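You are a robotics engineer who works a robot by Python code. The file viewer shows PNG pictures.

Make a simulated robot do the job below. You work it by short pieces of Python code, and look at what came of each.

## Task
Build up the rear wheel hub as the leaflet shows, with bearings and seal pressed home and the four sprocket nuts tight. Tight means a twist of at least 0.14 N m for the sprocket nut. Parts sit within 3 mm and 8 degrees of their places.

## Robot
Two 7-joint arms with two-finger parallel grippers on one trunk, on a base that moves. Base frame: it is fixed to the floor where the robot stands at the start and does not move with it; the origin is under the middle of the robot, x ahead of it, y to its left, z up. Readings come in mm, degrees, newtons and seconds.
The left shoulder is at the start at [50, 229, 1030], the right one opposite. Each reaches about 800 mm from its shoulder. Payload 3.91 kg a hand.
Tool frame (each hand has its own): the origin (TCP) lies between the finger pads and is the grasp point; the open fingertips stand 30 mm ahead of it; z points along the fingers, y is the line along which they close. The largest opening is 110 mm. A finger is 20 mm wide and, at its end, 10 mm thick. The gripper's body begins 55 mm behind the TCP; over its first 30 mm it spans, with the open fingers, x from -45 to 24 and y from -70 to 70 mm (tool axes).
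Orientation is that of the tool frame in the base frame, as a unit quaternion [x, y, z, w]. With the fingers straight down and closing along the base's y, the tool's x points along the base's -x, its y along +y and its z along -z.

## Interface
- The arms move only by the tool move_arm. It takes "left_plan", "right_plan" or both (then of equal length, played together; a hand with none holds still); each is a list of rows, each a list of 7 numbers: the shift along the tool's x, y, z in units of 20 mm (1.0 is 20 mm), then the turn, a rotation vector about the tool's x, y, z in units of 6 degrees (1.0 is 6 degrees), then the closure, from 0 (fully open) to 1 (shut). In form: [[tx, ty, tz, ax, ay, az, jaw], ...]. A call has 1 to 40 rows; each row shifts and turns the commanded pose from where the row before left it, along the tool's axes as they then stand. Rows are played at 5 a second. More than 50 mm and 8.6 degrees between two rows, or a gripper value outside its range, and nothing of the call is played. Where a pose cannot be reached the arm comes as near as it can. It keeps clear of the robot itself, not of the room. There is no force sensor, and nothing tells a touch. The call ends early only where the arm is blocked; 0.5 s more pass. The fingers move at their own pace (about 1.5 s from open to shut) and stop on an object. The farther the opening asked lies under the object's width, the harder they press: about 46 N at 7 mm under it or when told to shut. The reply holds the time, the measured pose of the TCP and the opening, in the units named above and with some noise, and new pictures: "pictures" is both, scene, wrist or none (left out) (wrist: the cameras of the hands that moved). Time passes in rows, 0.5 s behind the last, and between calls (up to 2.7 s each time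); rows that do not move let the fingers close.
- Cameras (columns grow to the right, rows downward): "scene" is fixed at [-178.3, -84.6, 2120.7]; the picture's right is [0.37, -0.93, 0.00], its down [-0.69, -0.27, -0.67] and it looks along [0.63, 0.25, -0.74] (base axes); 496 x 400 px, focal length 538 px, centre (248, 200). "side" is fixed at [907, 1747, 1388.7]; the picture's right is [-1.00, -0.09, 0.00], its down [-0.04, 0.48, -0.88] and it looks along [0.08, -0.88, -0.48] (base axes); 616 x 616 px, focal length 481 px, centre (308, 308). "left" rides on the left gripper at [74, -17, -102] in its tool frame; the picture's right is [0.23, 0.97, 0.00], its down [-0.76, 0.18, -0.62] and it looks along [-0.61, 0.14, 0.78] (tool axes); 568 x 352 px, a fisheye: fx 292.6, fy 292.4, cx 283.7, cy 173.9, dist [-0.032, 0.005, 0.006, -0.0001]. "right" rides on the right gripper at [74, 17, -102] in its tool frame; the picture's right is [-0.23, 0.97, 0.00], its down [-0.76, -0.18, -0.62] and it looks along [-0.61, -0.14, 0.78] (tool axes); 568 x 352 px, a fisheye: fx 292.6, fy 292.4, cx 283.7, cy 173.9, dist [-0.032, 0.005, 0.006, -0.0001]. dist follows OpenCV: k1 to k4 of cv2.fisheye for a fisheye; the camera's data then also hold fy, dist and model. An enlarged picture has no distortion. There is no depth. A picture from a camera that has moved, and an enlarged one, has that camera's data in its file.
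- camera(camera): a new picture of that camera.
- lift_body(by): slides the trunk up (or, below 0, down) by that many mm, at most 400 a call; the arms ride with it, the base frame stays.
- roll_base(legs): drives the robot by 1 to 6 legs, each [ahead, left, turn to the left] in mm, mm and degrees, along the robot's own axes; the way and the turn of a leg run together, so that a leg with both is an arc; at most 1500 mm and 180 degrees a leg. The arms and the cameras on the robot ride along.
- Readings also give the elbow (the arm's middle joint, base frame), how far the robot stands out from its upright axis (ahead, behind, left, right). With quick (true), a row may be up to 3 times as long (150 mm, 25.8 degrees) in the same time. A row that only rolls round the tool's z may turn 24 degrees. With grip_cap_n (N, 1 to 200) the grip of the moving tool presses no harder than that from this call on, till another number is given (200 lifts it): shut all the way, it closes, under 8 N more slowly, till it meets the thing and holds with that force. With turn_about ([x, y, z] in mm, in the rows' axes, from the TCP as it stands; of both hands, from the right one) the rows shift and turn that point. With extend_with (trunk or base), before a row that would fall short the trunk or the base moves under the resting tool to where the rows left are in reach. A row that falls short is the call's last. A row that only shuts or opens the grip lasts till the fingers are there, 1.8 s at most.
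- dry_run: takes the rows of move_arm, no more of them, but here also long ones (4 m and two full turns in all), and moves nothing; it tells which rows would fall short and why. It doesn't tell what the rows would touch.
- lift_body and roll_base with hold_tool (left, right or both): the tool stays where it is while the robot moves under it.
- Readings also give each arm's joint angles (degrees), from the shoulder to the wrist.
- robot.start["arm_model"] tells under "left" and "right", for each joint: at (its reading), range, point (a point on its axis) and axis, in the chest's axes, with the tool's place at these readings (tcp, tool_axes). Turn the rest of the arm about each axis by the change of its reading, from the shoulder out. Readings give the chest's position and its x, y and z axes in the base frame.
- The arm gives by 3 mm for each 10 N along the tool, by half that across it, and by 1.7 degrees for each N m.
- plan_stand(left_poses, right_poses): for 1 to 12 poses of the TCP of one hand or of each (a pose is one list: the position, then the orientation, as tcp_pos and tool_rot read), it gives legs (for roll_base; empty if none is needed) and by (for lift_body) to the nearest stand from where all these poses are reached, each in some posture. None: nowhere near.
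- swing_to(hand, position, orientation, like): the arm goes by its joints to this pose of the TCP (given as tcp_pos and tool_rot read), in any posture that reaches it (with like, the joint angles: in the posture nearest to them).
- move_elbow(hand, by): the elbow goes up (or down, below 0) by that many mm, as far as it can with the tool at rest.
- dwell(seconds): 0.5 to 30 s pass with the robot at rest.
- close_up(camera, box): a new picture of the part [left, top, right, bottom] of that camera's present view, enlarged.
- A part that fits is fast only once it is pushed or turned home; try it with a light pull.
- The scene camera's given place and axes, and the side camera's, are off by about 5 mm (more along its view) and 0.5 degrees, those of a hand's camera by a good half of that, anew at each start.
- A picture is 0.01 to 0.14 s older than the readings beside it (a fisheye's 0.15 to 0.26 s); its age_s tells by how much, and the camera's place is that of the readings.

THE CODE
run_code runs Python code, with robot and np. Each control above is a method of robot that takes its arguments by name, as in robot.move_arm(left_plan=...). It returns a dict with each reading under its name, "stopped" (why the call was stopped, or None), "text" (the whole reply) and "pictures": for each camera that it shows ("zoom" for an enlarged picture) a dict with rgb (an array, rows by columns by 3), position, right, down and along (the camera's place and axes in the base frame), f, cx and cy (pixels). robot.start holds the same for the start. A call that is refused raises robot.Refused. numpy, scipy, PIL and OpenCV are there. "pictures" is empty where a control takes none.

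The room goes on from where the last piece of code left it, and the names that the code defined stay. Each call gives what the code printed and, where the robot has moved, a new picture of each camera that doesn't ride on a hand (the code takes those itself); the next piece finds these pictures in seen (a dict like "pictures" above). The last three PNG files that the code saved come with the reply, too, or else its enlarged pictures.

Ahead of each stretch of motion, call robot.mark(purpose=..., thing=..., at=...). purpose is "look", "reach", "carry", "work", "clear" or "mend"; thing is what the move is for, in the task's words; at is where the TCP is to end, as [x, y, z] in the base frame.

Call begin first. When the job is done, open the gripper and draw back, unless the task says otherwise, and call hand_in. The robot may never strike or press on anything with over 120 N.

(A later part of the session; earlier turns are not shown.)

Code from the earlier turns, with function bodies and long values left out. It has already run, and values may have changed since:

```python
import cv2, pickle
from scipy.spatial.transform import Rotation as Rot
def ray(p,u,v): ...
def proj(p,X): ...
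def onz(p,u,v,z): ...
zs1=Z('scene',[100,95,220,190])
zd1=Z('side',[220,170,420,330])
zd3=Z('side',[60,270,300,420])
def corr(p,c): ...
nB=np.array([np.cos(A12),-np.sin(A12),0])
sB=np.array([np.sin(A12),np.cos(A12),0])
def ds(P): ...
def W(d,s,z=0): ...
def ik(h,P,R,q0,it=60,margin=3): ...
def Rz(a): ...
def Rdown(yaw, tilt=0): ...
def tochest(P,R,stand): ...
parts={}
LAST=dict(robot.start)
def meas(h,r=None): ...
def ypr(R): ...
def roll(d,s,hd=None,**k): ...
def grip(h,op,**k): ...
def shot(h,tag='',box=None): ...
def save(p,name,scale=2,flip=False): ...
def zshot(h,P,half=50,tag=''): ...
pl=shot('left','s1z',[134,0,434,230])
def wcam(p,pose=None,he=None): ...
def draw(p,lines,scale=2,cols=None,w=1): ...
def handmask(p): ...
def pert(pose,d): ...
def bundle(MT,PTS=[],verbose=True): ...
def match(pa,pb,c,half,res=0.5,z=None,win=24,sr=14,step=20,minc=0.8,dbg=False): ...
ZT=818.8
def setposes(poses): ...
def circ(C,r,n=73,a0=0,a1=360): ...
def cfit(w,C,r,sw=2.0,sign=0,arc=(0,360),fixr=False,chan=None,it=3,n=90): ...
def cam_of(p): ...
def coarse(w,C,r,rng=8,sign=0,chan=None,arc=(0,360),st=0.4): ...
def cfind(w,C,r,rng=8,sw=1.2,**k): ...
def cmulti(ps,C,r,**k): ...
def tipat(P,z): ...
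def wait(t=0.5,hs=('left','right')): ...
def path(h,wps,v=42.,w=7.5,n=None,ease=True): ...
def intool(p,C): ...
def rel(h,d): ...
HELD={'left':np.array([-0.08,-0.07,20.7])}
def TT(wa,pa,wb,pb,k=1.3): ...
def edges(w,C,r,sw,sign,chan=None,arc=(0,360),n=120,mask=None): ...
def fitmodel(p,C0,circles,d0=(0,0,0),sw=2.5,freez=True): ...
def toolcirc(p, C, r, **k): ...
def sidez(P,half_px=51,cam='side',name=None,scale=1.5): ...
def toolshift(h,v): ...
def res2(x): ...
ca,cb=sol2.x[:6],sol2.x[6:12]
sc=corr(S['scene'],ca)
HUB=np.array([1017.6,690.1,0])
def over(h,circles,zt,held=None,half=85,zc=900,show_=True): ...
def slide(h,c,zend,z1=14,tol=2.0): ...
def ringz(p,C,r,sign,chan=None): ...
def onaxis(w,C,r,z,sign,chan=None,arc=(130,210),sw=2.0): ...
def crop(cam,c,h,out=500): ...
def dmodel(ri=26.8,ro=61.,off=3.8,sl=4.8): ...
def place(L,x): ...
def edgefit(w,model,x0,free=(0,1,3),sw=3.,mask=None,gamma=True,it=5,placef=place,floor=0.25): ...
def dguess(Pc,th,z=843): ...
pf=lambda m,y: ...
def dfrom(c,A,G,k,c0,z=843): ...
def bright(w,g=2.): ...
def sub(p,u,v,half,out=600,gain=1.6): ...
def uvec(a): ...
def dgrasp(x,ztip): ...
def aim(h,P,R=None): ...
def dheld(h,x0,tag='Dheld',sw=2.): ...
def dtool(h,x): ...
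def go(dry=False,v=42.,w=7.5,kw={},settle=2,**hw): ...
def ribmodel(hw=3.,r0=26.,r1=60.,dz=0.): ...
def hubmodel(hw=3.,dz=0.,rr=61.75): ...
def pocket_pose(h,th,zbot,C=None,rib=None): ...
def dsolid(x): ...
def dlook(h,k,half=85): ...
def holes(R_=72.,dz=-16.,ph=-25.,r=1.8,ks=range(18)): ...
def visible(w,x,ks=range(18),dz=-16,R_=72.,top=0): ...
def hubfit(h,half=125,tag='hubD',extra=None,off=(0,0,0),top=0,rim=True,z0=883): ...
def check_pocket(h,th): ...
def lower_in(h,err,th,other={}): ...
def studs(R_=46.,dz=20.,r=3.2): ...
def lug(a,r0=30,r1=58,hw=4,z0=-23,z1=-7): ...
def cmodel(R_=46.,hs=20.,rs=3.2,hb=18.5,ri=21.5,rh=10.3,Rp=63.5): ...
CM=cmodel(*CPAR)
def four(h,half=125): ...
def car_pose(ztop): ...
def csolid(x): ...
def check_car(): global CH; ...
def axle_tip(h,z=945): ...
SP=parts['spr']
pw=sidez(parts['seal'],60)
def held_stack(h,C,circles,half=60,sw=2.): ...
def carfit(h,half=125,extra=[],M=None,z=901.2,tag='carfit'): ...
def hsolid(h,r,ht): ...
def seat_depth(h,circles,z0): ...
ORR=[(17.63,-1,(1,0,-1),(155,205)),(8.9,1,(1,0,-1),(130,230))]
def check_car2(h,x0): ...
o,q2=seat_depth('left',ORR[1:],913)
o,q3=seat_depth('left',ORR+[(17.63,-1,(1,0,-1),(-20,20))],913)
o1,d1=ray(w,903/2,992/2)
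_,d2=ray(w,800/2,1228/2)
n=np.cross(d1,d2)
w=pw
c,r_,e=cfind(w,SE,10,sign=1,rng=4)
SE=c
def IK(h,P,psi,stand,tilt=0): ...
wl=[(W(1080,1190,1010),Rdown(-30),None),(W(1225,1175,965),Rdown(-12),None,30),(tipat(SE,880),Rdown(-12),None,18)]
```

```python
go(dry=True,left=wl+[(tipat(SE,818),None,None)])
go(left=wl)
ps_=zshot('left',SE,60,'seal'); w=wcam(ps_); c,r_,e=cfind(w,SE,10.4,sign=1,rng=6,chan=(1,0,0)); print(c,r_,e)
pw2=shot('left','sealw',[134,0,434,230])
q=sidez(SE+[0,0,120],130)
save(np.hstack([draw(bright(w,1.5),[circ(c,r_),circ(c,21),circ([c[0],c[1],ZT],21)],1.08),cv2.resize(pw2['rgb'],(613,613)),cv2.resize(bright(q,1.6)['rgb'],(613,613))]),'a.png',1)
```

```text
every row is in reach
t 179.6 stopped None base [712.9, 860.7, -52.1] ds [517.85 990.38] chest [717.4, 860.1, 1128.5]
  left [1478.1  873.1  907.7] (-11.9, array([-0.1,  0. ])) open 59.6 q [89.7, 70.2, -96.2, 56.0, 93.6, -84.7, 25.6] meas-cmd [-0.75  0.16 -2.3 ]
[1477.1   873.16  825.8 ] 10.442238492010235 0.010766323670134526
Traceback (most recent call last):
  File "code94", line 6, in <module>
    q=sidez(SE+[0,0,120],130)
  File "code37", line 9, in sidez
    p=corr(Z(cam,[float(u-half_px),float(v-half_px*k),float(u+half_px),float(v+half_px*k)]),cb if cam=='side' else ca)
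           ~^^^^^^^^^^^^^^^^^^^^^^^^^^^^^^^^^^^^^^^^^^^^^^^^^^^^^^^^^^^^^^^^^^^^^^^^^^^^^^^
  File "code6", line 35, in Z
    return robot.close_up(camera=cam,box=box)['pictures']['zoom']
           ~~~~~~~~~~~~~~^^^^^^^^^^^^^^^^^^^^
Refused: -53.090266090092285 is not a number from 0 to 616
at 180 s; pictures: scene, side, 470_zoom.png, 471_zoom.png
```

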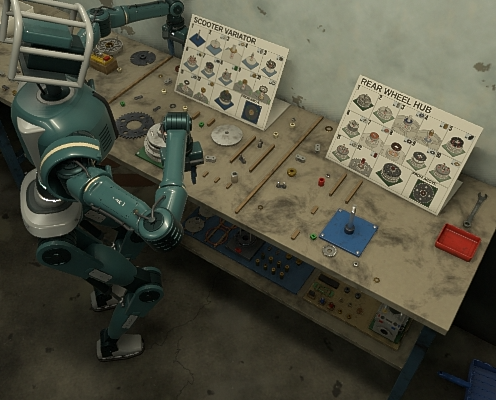

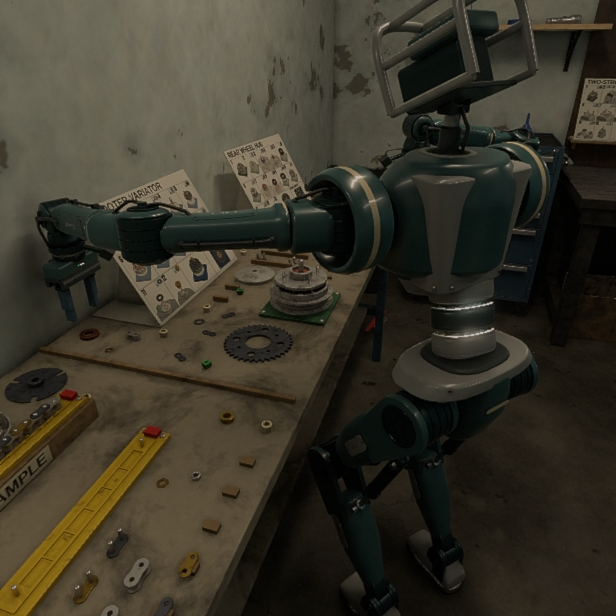

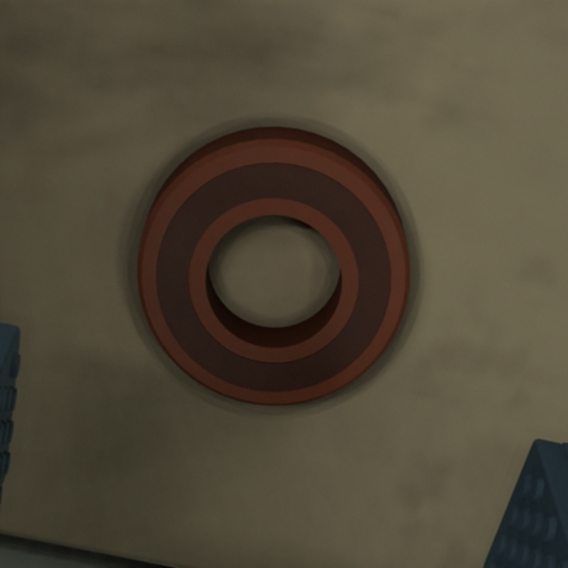

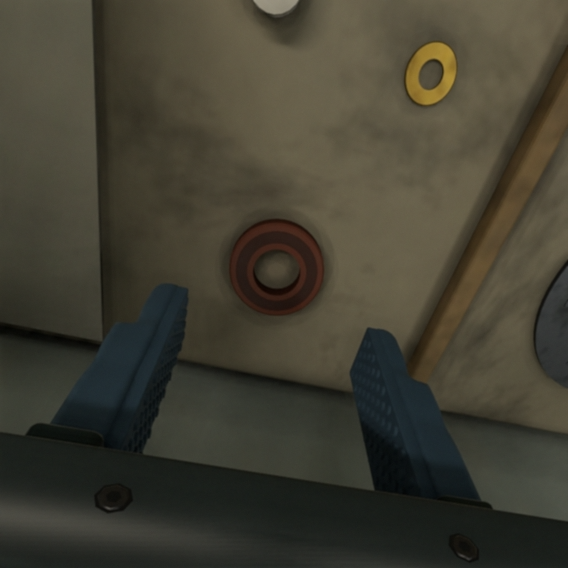

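```python
w=wcam(ps_); c=np.array([1477.1,873.16,825.8]); RG=(1,-1,0)
for r_,sg in((10.4,1),(13,-1),(18.2,1),(20.6,-1)): print(r_,cfit(w,c,r_,sw=1.0,sign=sg,chan=RG if r_!=10.4 else (1,0,0),arc=(0,360) if r_!=10.4 else (120,220),fixr=(r_==10.4)))
print('bore bottom',onaxis(w,c,10.44,818.8,-1,None,arc=(-50,30)),'bore top far',onaxis(w,c,10.44,825.8,1,(1,0,0),arc=(-50,30),sw=1.0),'outer bottom',onaxis(w,c,21,818.8,1,None,arc=(140,200),sw=1.5))
p=zshot('left',parts['w2'],25,'w2'); w=wcam(p); YB=(1,0,-1)
c2,r_,e=cfind(w,parts['w2'],4.3,sign=1,chan=YB,rng=5); print(c2,r_,e); print(cfit(w,c2,9,sw=1.2,sign=-1,chan=YB))
save(np.hstack([draw(bright(wcam(ps_),1.6),[circ(c,r) for r in(10.44,13,18.2,20.6)]+[circ([c[0],c[1],ZT],10.44)],1.3),draw(w,[circ(c2,4.3),circ(c2,9)],1.3)]),'a.png',1)
```

```text
10.4 (array([1477.06,  873.18,  825.8 ]), 10.4, 0.013066002187309245)
13 (array([1477.15,  873.15,  825.8 ]), np.float64(12.940852823227802), 0.021428712733752242)
18.2 (array([1477.17,  873.14,  825.8 ]), np.float64(17.962139724016993), 0.02255297470121853)
20.6 (array([1476.7 ,  873.16,  825.8 ]), np.float64(20.8059316171948), 0.02976163625055861)
bore bottom (np.float64(818.03), 0.014) bore top far (np.float64(825.82), 0.007) outer bottom (np.float64(819.03), 0.012)
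[1401.23  934.1   820.87] 3.8431126172523777 0.17609109780477583
(array([1400.51,  934.06,  820.87]), np.float64(8.874401196123273), 0.21975257060410325)
at 180 s; pictures: a.png
```

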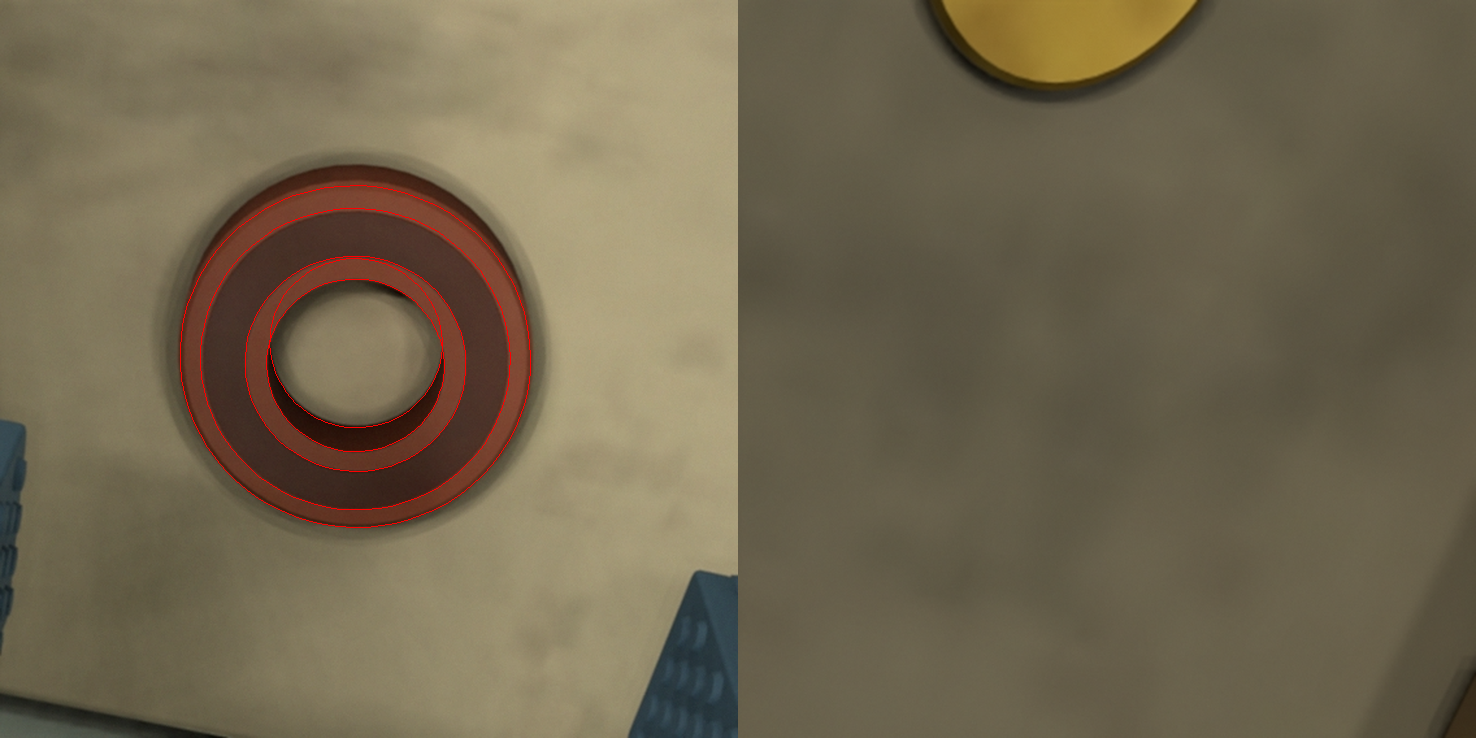

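```python
SEC=[(0,13,-1,RG),(0,18.03,1,RG)]
d,n,e=fitmodel(ps_,c,[(825.8,)+x_[1:] for x_ in SEC],sw=1); cS=c+d; print(cS,n,e)
Pl,_=aim('left',cS+[0,0,26])
go(left=[(Pl+[0,0,22],None,None,16),(Pl,None,None,7)])
Ct,p=held_stack('left',intool(dict(tcp=meas('left')),cS),SEC)
if abs(Ct[2]-26)<1.6 and np.abs(Ct[:2]).max()<2.5:
    grip('left',0); HELD['left'],p=held_stack('left',Ct*[1,0,1],SEC)
```

```text
[1477.46  873.14  825.05] [120, 120] 0.022
t 181.5 stopped None base [712.9, 860.7, -52.1] ds [517.85 990.38] chest [717.4, 860.1, 1128.5]
  left [1477.2  872.5  853.3] (-11.9, array([-0. , -0.1])) open 59.6 q [81.8, 68.5, -96.1, 53.7, 95.9, -77.2, 24.7] meas-cmd [-1.01 -0.49 -0.05]
held [ 0.12  1.24 26.1 ] [120, 120] 0.03
t 182.7 stopped None base [712.9, 860.7, -52.1] ds [517.85 990.38] chest [717.5, 860.1, 1128.5]
  left [1477.2  872.5  853.3] (-12.1, array([0., 0.])) open 40.6 q [81.8, 68.5, -96.1, 53.7, 95.9, -77.2, 24.7] meas-cmd [-1.01 -0.49 -0.05]
held [ 0.2  -0.02 25.88] [120, 104] 0.031
at 183 s; pictures: scene, side, 477_zoom.png, 480_zoom.png
```

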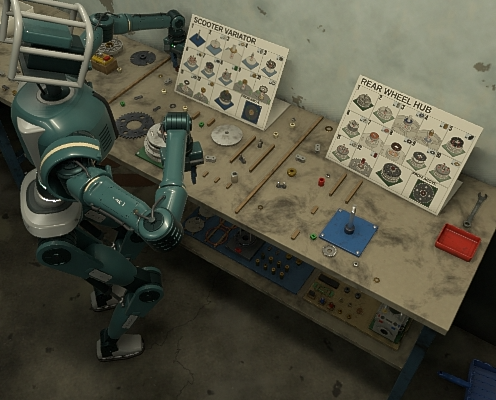

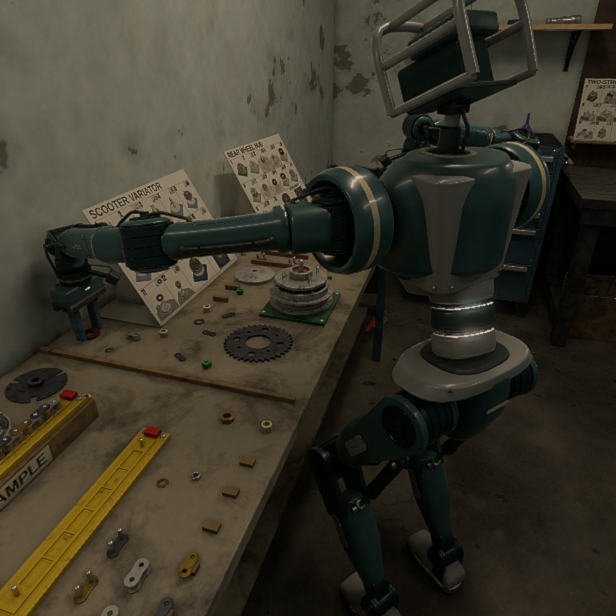

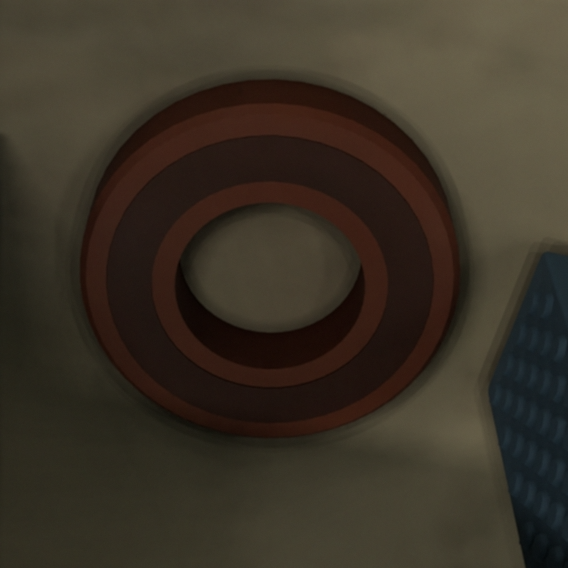

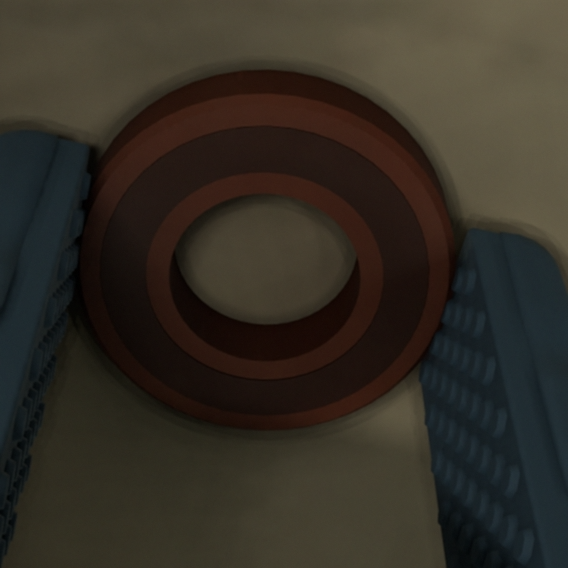

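```python
Rl=Rdown(-102); Pl=HUB+[0,0,919.7+4+8+HELD['left'][2]]-Rl@(HELD['left']*[1,1,0])
wl=[(rel('left',[-2,2,35]),None,None,14),(W(1190,1180,950),Rdown(-14),None,30),(W(1040,1130,1000),Rdown(-50),None),(Pl+[10,25,48],Rl,None),(Pl+[0,0,30],Rl,None,14),(Pl,Rl,None,8)]
go(dry=True,left=wl)
robot.mark(purpose='carry',thing='seal',at=[1017.6,690.1,950])
go(left=wl)
def seal_check():
    HELD['left'],p0=held_stack('left',HELD['left'],SEC); P,R=meas('left'); Cs=P+R@HELD['left']
    x,p=carfit('left',135,[hsolid('left',21.8,8),circ(HUB+[0,0,945],7)],M=CM[:6])
    pt=zshot('left',HUB+[0,0,945],22,'tip'); c,r_,e=cfind(wcam(pt),[x[0],x[1],x[2]+44],3.6,sign=0,rng=1.2,sw=0.7)
    print('to move',x[:2]-Cs[:2],'by the tip',c[:2]-Cs[:2],round(r_,2),round(e,3),'seal top over plate',round(Cs[2]-x[2],2))
    q=sidez(HUB+[0,0,925]); save(np.hstack([sub(q,308,308,100,700,2.2)['rgb'],cv2.resize(bright(p0,1.5)['rgb'],(700,700))]),'b.png',1); return x[:2]-Cs[:2],Cs[2]-x[2]
mv,hz=seal_check()
```

```text
every row is in reach
t 189.6 stopped None base [712.9, 860.7, -52.1] ds [517.85 990.38] chest [717.8, 859.2, 1126.2]
  left [1016.8  689.6  958. ] (-102.0, array([-0.1, -0.2])) open 40.6 q [97.8, 44.2, -93.3, 131.7, 95.5, -87.6, 37.3] meas-cmd [-0.78 -0.3   0.42]
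held [ 0.26 -0.03 25.7 ] [112, 105] 0.039
carrier [1017.81  689.95  900.83   33.08] 108 0.081
to move [1.03 0.19] by the tip [0.54 0.33] 3.3 0.042 seal top over plate 31.48
at 190 s; pictures: scene, side, a.png, b.png
```

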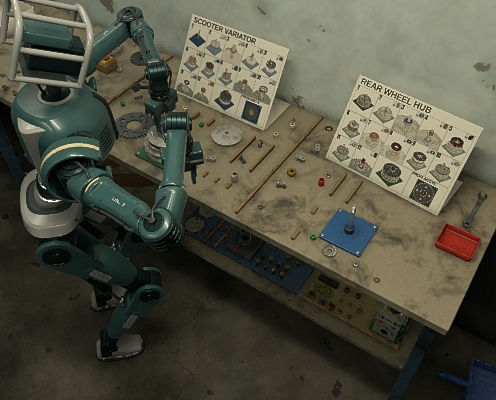

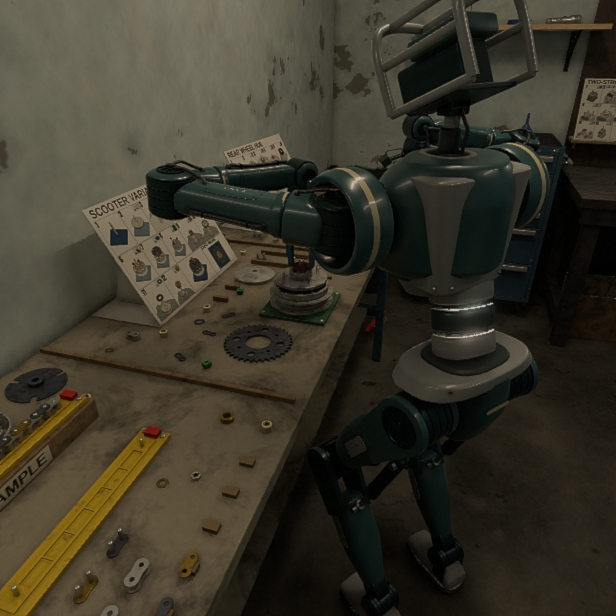

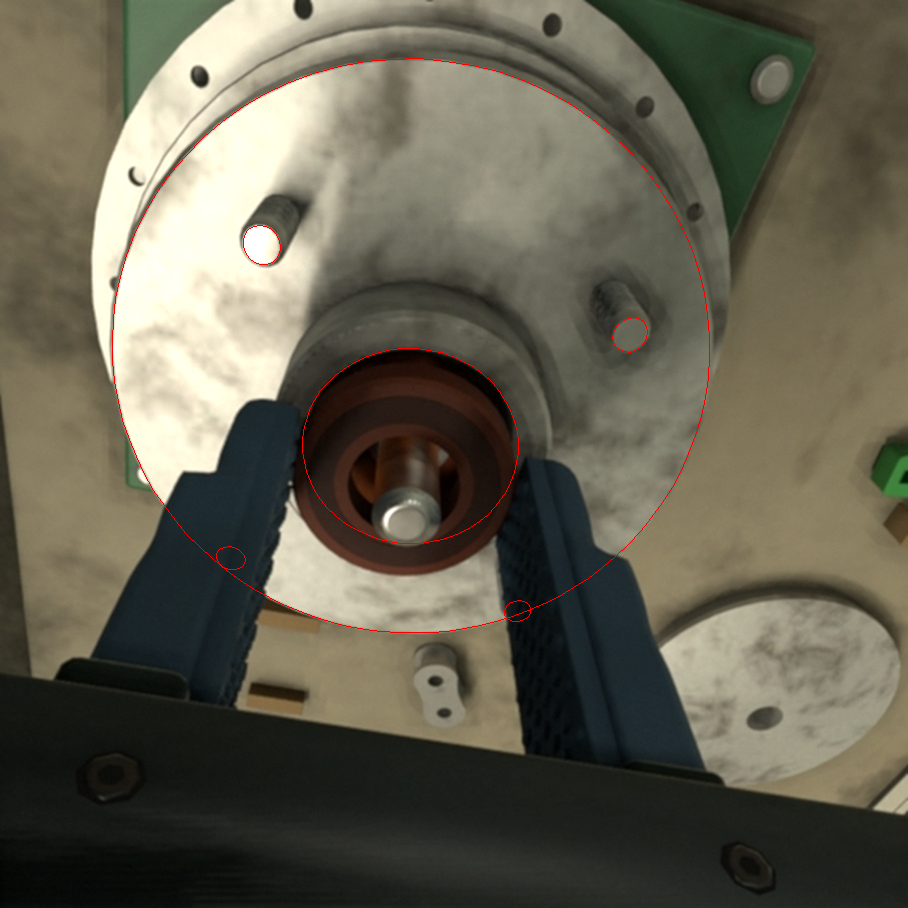

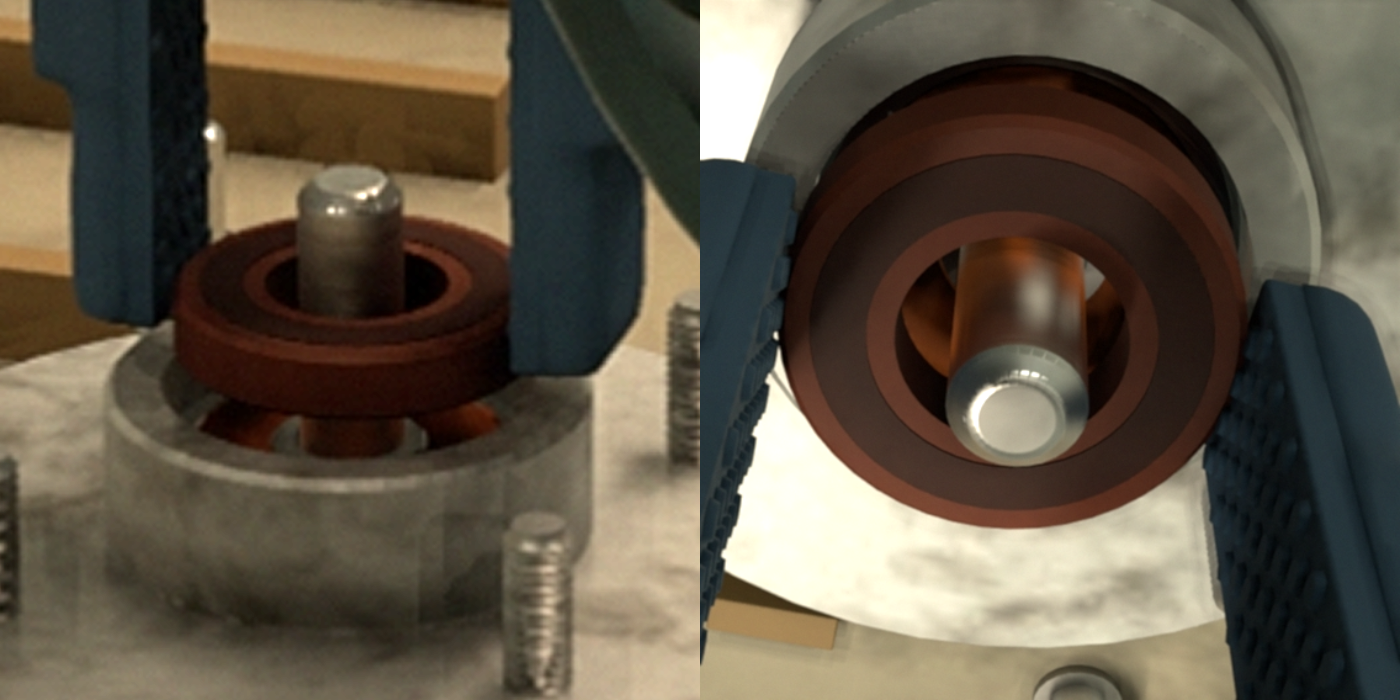

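```python
go(left=[(rel('left',[1.0,0.2,-3.8]),None,None,1.4)])
mv,hz=seal_check()
if np.linalg.norm(mv)<0.6:
    go(left=[(rel('left',[mv[0]*0.8,mv[1]*0.8,-(hz-4.3-18.8)]),None,None,1.4)])
    mv,hz=seal_check()
```

```text
t 190.9 stopped None base [712.9, 860.7, -52.1] ds [517.85 990.38] chest [717.9, 859.2, 1126.2]
  left [1017.5  690.1  955.7] (-102.0, array([-0.1, -0.2])) open 40.6 q [97.2, 44.3, -93.6, 131.8, 94.8, -87.4, 37.2] meas-cmd [-1.08  0.    1.92]
held [ 0.19 -0.06 25.89] [99, 106] 0.031
carrier [1017.78  690.09  902.18   33.02] 92 0.055
to move [ 0.35 -0.1 ] by the tip [-0.15 -0.  ] 3.31 0.058 seal top over plate 27.62
t 192.2 stopped None base [712.9, 860.7, -52.1] ds [517.85 990.38] chest [717.7, 859.3, 1126.3]
  left [1017.3  690.8  951. ] (-102.0, array([-0. , -0.3])) open 40.6 q [96.8, 44.2, -94.0, 131.8, 94.1, -87.2, 37.3] meas-cmd [-1.56  0.78  1.74]
held [ 0.24 -0.05 25.78] [98, 99] 0.036
carrier [1017.52  690.77  901.12   33.02] 95 0.088
to move [ 0.23 -0.13] by the tip [ 0.15 -0.02] 3.59 0.101 seal top over plate 24.1
at 192 s; pictures: scene, side, a.png, b.png
```

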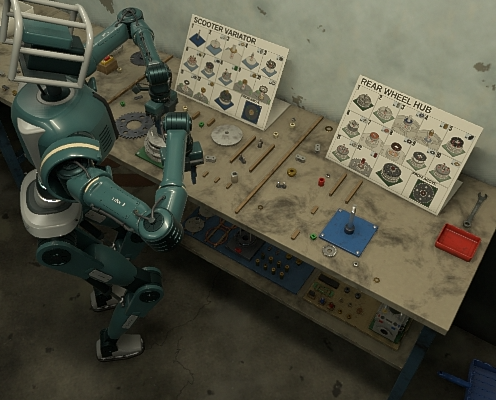

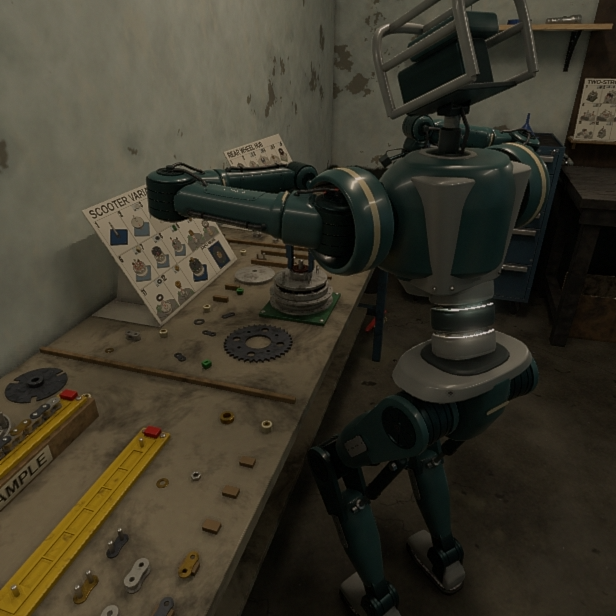

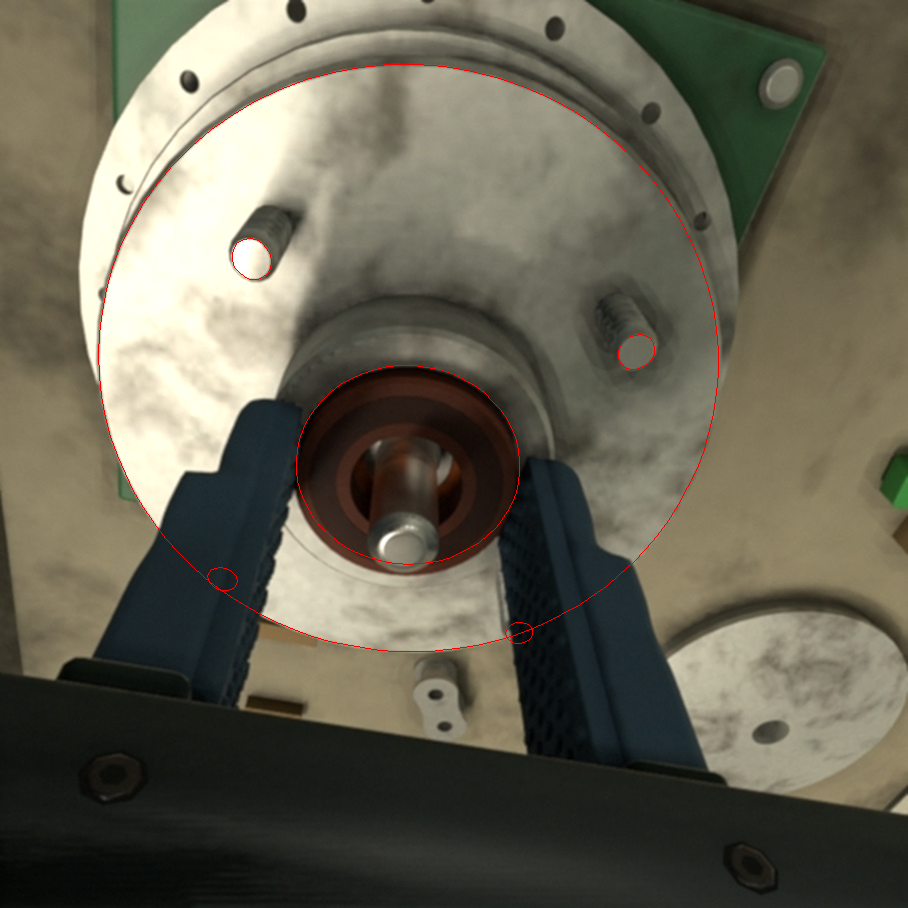

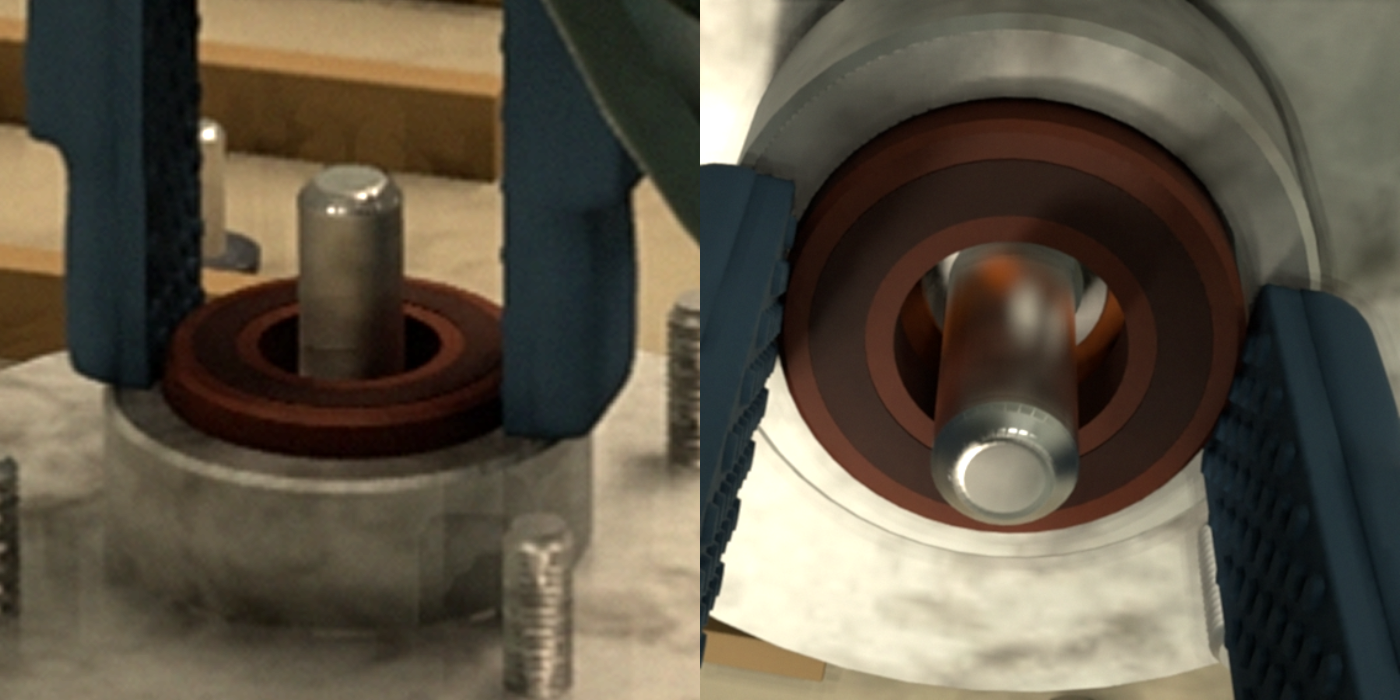

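```python
robot.mark(purpose='work',thing='seal',at=[1017.6,690.1,951])
grip('left',50,quiet=True)
SER=[(18.03,1,RG,(150,210)),(13,-1,RG,(140,220))]
o,q=seat_depth('left',SER,922)
go(left=[(rel('left',[0,0,8]),None,None,8)],settle=0,kw=dict(quiet=True))
grip('left',23)
go(left=[(rel('left',[0,0,-7]),None,None,4),(rel('left',[0,0,-26]),None,None,3.5)])
o,q2=seat_depth('left',SER,921); save(np.hstack([bright(q,1.5)['rgb'],bright(q2,1.5)['rgb']]),'b.png',1.3)
```

```text
carrier [1017.19  690.9   901.45   33.17] 126 0.085
ring 18.03 over plate 21.04 0.019
ring 13 over plate 21.16 0.022
t 194.3 stopped None base [712.9, 860.7, -52.1] ds [517.85 990.38] chest [717.9, 859.2, 1126.2]
  left [1018.4  690.1  958.3] (-102.0, array([-0.2,  0. ])) open 22.5 q [97.6, 44.2, -93.1, 131.6, 95.6, -88.0, 37.1] meas-cmd [-0.46  0.08  1.04]
t 196.6 stopped None base [712.9, 860.7, -52.1] ds [517.85 990.38] chest [716.4, 861.9, 1126.4]
  left [1018.6  688.6  952.4] (-102.2, array([ 0.1, -0.3])) open 22.6 q [96.4, 44.2, -93.5, 131.4, 94.0, -87.6, 36.8] meas-cmd [-0.26 -1.42 21.14]
carrier [1018.71  689.8   902.34   32.91] 96 0.15
ring 18.03 over plate 22.11 0.032
ring 13 over plate 21.96 0.038
at 197 s; pictures: scene, side, a.png, b.png
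```

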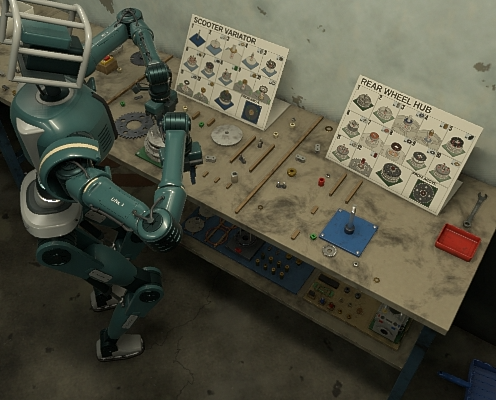

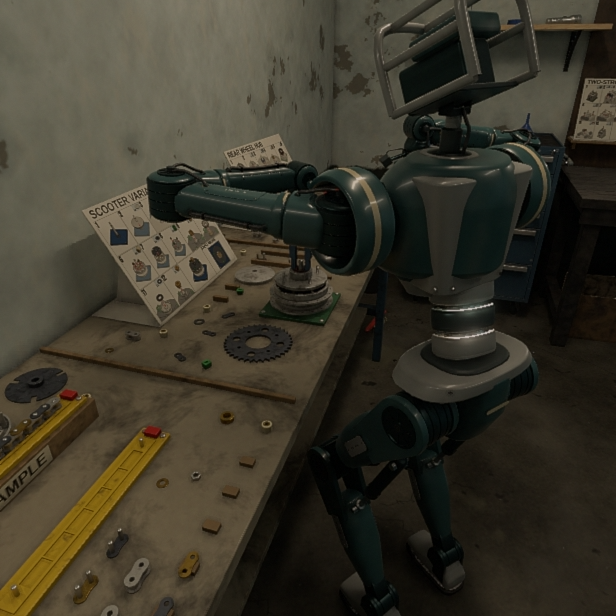

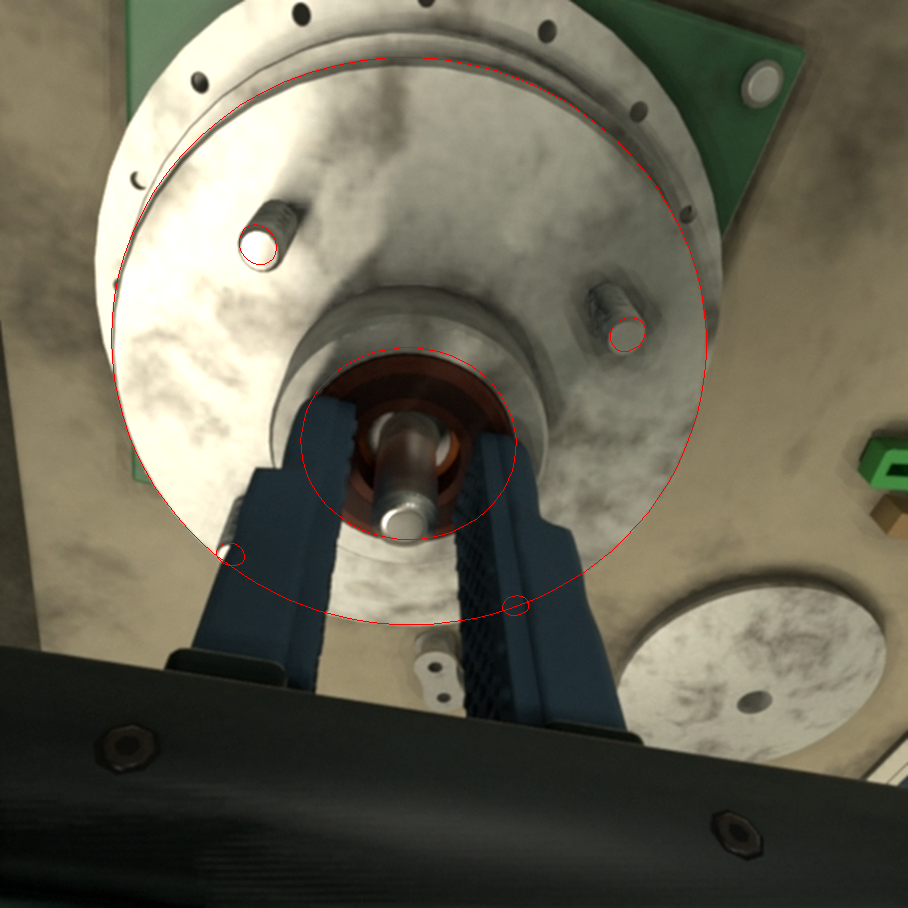

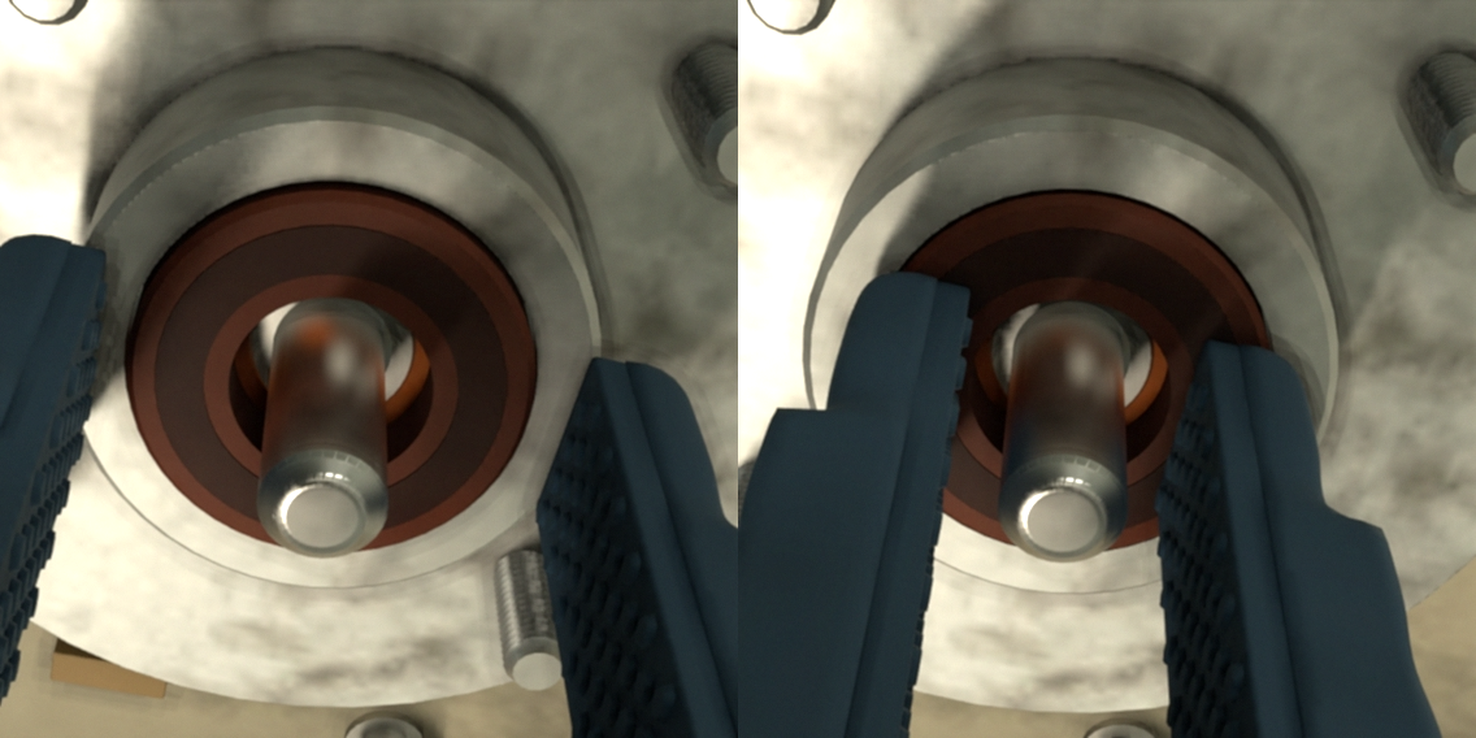

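```python
def rel_height(q,r,sg,ch,arc=(150,210),z0=921):
    w=wcam(q); a=ypr(q['tcp'][1])[0]; d,n,e=fitmodel(q,HUB,[(z0,13,-1,RG),(z0,18.03,1,RG)],sw=2); C=HUB+d
    zs=z0+d[2]; zm,e2=onaxis(w,C,21.34,zs-1.5,1,(1,-0.3,1) if 0 else (0,1,0),arc=(a+arc[0],a+arc[1]),sw=1.0); return round(zs-zm,2),n,e,e2
print('seal over the mouth: before',rel_height(q,0,0,0),'pressed',rel_height(q2,0,0,0))
robot.mark(purpose='clear',thing='seal',at=[1017.6,690.1,990])
go(left=[(rel('left',[0,0,25]),None,None,10),(rel('left',[0,0,56]),None,None,14)])
q3=zshot('left',HUB+[0,0,918],60,'seat'); print('unloaded',rel_height(q3,0,0,0))
def smodel(rc=28.7,Rl=50.,rl=9.,rb=4.3,Rb=46.): return [circ([0,0,0],rc,72)]+[circ(Rl*uvec(45+90*k),rl,28) for k in range(4)]+[circ(Rb*uvec(90*k),rb,20) for k in range(4)]
for w in (corr(zs1,ca),corr(zd3,cb)): print(edgefit(w,smodel(),[SP[0],SP[1],824.8,37.8],sw=2))
save(bright(q3,1.4),'a.png',1.3)
```

```text
seal over the mouth: before (np.float64(2.56), [99, 107], 0.025, 0.012) pressed (np.float64(1.09), [22, 18], 0.026, 0.026)
t 198.3 stopped None base [712.9, 860.7, -52.1] ds [517.85 990.38] chest [717.6, 859.7, 1125.8]
  left [1018.7  690.2  988.9] (-102.0, array([-0.1,  0.1])) open 22.6 q [100.2, 44.1, -89.2, 130.8, 100.8, -91.2, 36.8] meas-cmd [-0.16  0.18  1.64]
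unloaded (np.float64(1.47), [64, 75], 0.024, 0.007)
(array([1094.35,  872.95,  824.8 ,   37.31]), 245, 0.281)
(array([1094.34,  870.1 ,  824.8 ,   37.74]), 243, 0.249)
at 198 s; pictures: scene, side, a.png
```

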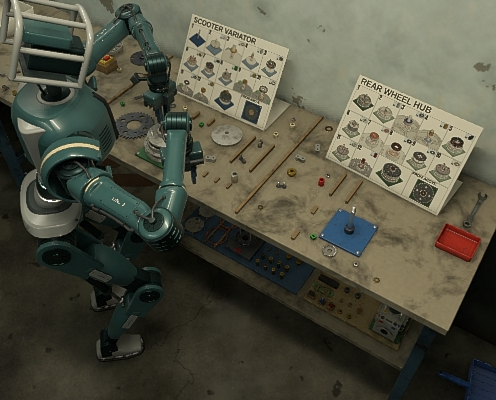

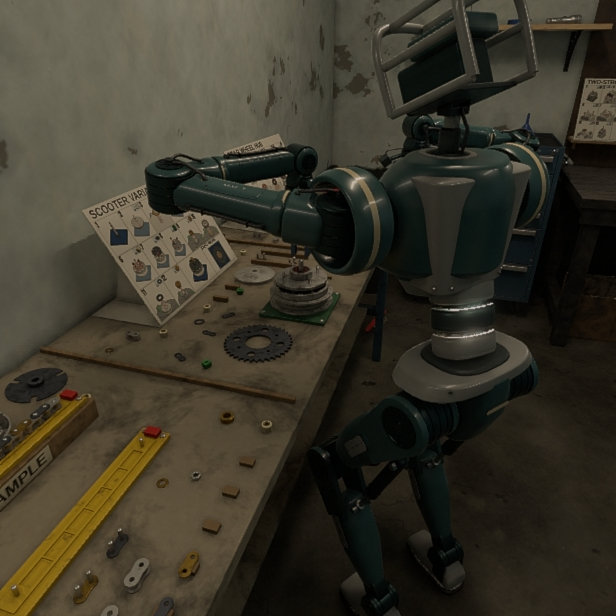

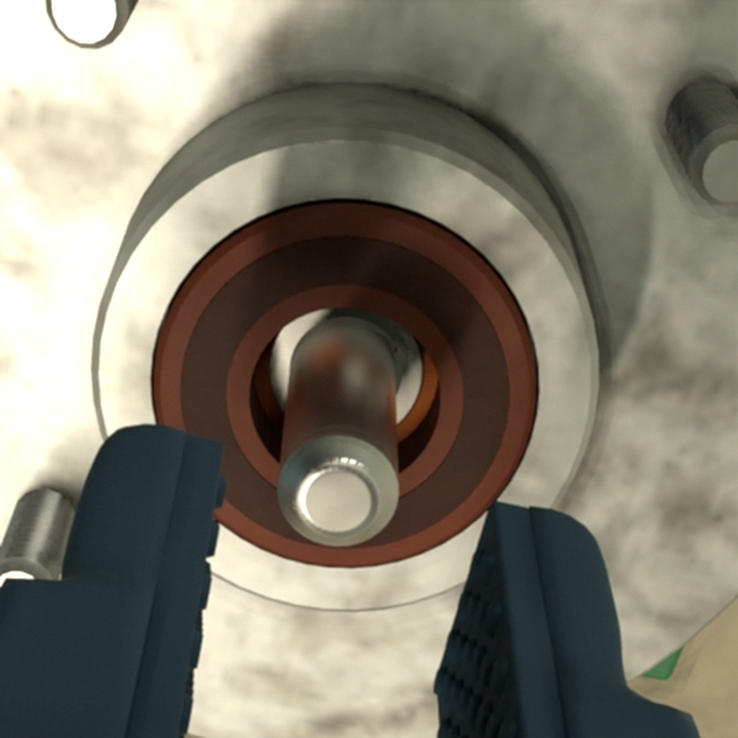

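```python
SPP=np.array([1094.3,871.5,824.8,37.6])
def sgrasp(x,ztip): P=np.array([x[0],x[1],ztip+30])+51.3*uvec(x[3]-45); return P,Rdown(x[3]-135)
Ps,Rs=sgrasp(SPP,868)
wl=[(rel('left',[8,25,6]),None,64,20),(Ps+[-10,-40,60],Rs,None,35),(Ps,Rs,None,20)]
go(dry=True,left=wl+[(sgrasp(SPP,820)[0],None,None)])
robot.mark(purpose='reach',thing='sprocket',at=list(map(float,sgrasp(SPP,821.3)[0])))
go(left=wl)
p=zshot('left',SPP[:3]+15*uvec(-7),140,'spr'); w=wcam(p); m=handmask(p)
x,n,e=edgefit(w,smodel(),SPP,sw=2.5,mask=m); print(x,n,e)
y,n,e=edgefit(w,None,np.r_[x,28.7,50,9,4.3,46],free=(0,1,3,4,5,6,7,8),sw=1,mask=m,placef=lambda m_,y:place(smodel(*y[4:]),y)); print(y,n,e)
save(draw(bright(w,1.8),place(smodel(*y[4:]),y)+place([np.array([74*uvec(10*k),77*uvec(10*k)]) for k in range(36)],y),2),'a.png',1)
```

```text
every row is in reach
t 201.0 stopped None base [712.9, 860.7, -52.1] ds [517.85 990.38] chest [718.3, 860.1, 1127.4]
  left [1145.3  865.6  898.9] (-97.3, array([-0.2, -0.1])) open 64.1 q [86.6, 96.1, -96.9, 141.2, 82.5, -83.2, 0.1] meas-cmd [0.13 0.71 0.9 ]
[1094.45  871.39  824.8    37.81] 183 0.154
[1094.37  871.48  824.8    37.72   28.33   49.99    8.78    4.22   45.98] 184 0.052
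at 201 s; pictures: scene, side, a.png
```

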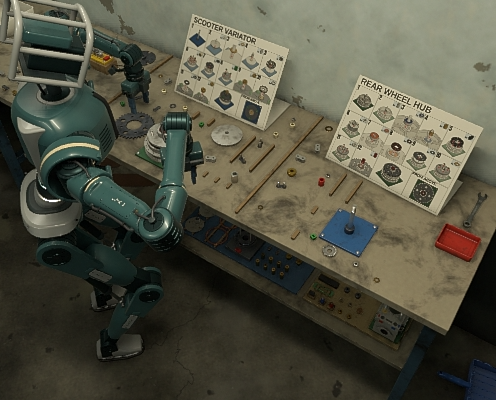

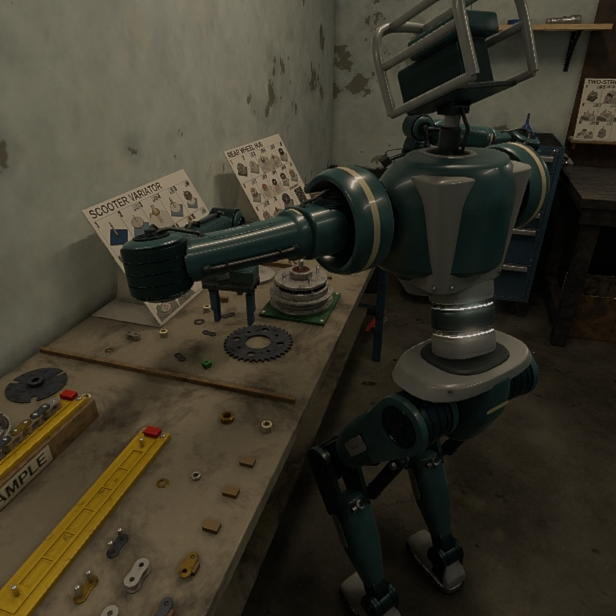

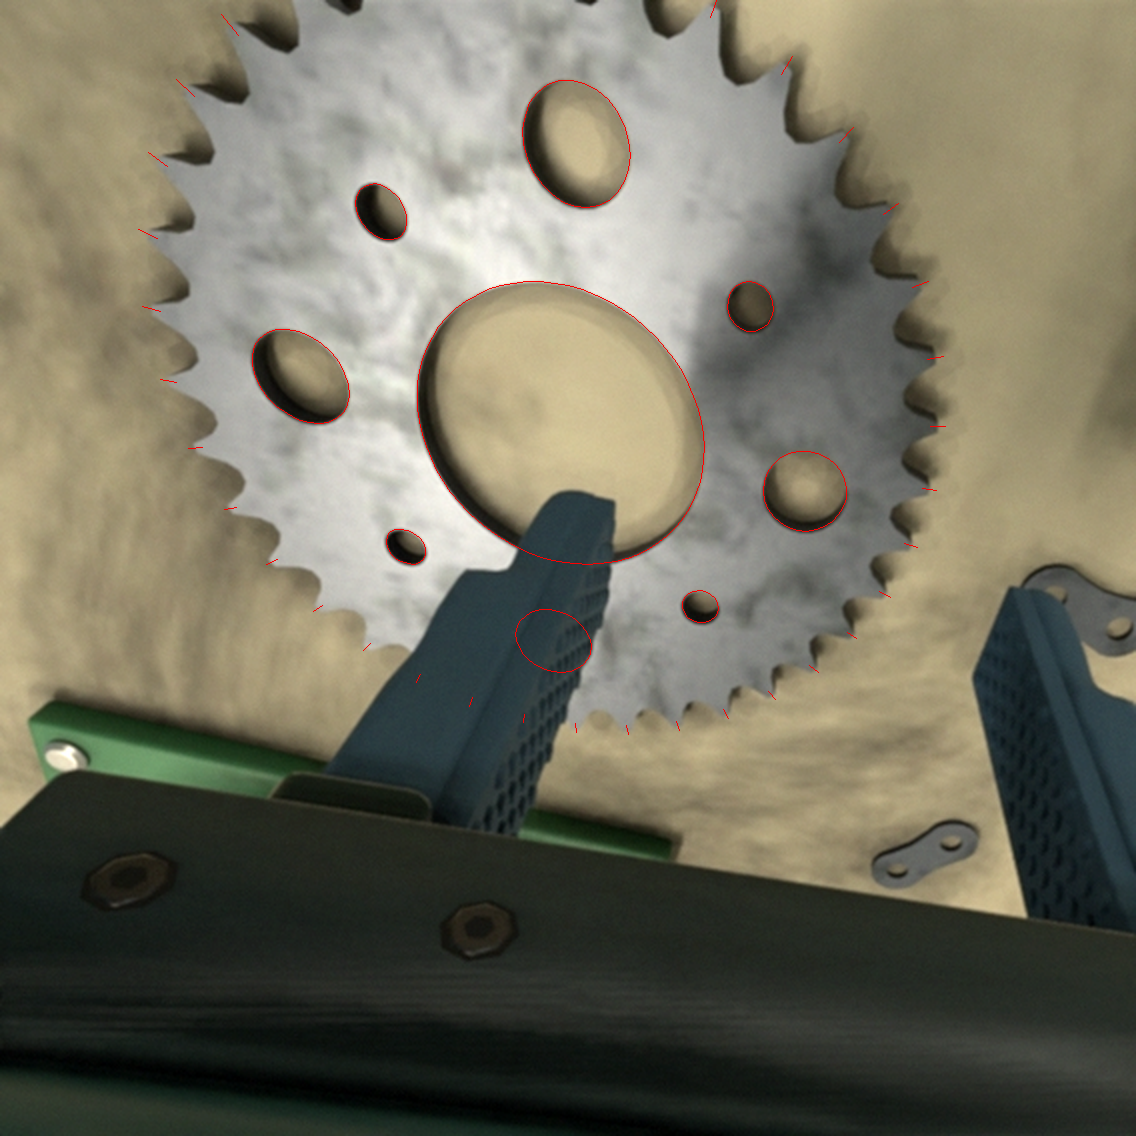

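```python
SM=smodel(28.36,50,8.8,4.25,46); SPP=y[:4].copy()
x,n,e=edgefit(w,SM,SPP,free=(0,1,2,3),sw=0.8,mask=m); print(x,n,e)
Pg,Rg=sgrasp(x,x[2]-3.7); Pg-=0.25*uvec(x[3]-45); Pl,Rl=aim('left',Pg,Rg)
go(left=[(Pl+[0,0,18],Rl,None,14),(Pl,Rl,None,6)])
def pf6(M,y):
    Rr=Rot.from_euler('xy',y[4:6],degrees=True).as_matrix()@Rz(y[3]); return [l@Rr.T+y[:3] for l in M]
def sprfit(h,x0,tilt=False,sw=1.5,half=150,extra=[],tag='spr'):
    p=zshot(h,x0[:3]+15*uvec(x0[3]-45),half,tag); w=wcam(p); m=handmask(p)
    for L in extra: cv2.fillConvexPoly(m,cv2.convexHull(np.clip(proj(w,L),-2e4,2e4).astype(np.int32)),1)
    x,n,e=edgefit(w,SM,x0[:4],free=(0,1,2,3),sw=sw,mask=m)
    if tilt: x,n,e=edgefit(w,SM,np.r_[x,0,0],free=range(6),sw=0.8,mask=m,placef=pf6)
    print('sprocket',x,n,e,'grip point in tool',intool(p,x[:3]+51*uvec(x[3]-45))); save(draw(bright(w,1.8),pf6(SM,np.r_[x,0,0]),1.6),'a.png',1); return x,p
x,p=sprfit('left',SPP)
```

```text
[1094.35  871.46  824.68   37.74] 184 0.048
t 202.7 stopped None base [712.9, 860.7, -52.1] ds [517.85 990.38] chest [718.3, 860.1, 1127.4]
  left [1144.1  864.1  849.8] (-97.2, array([0.2, 0.2])) open 64.1 q [79.9, 93.1, -102.2, 139.0, 73.0, -75.4, 2.8] meas-cmd [-0.76 -0.2  -0.28]
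sprocket [1094.21  870.58  824.01   37.77] 180 0.051 grip point in tool [ 0.07  0.62 25.8 ]
at 203 s; pictures: scene, side, a.png
```

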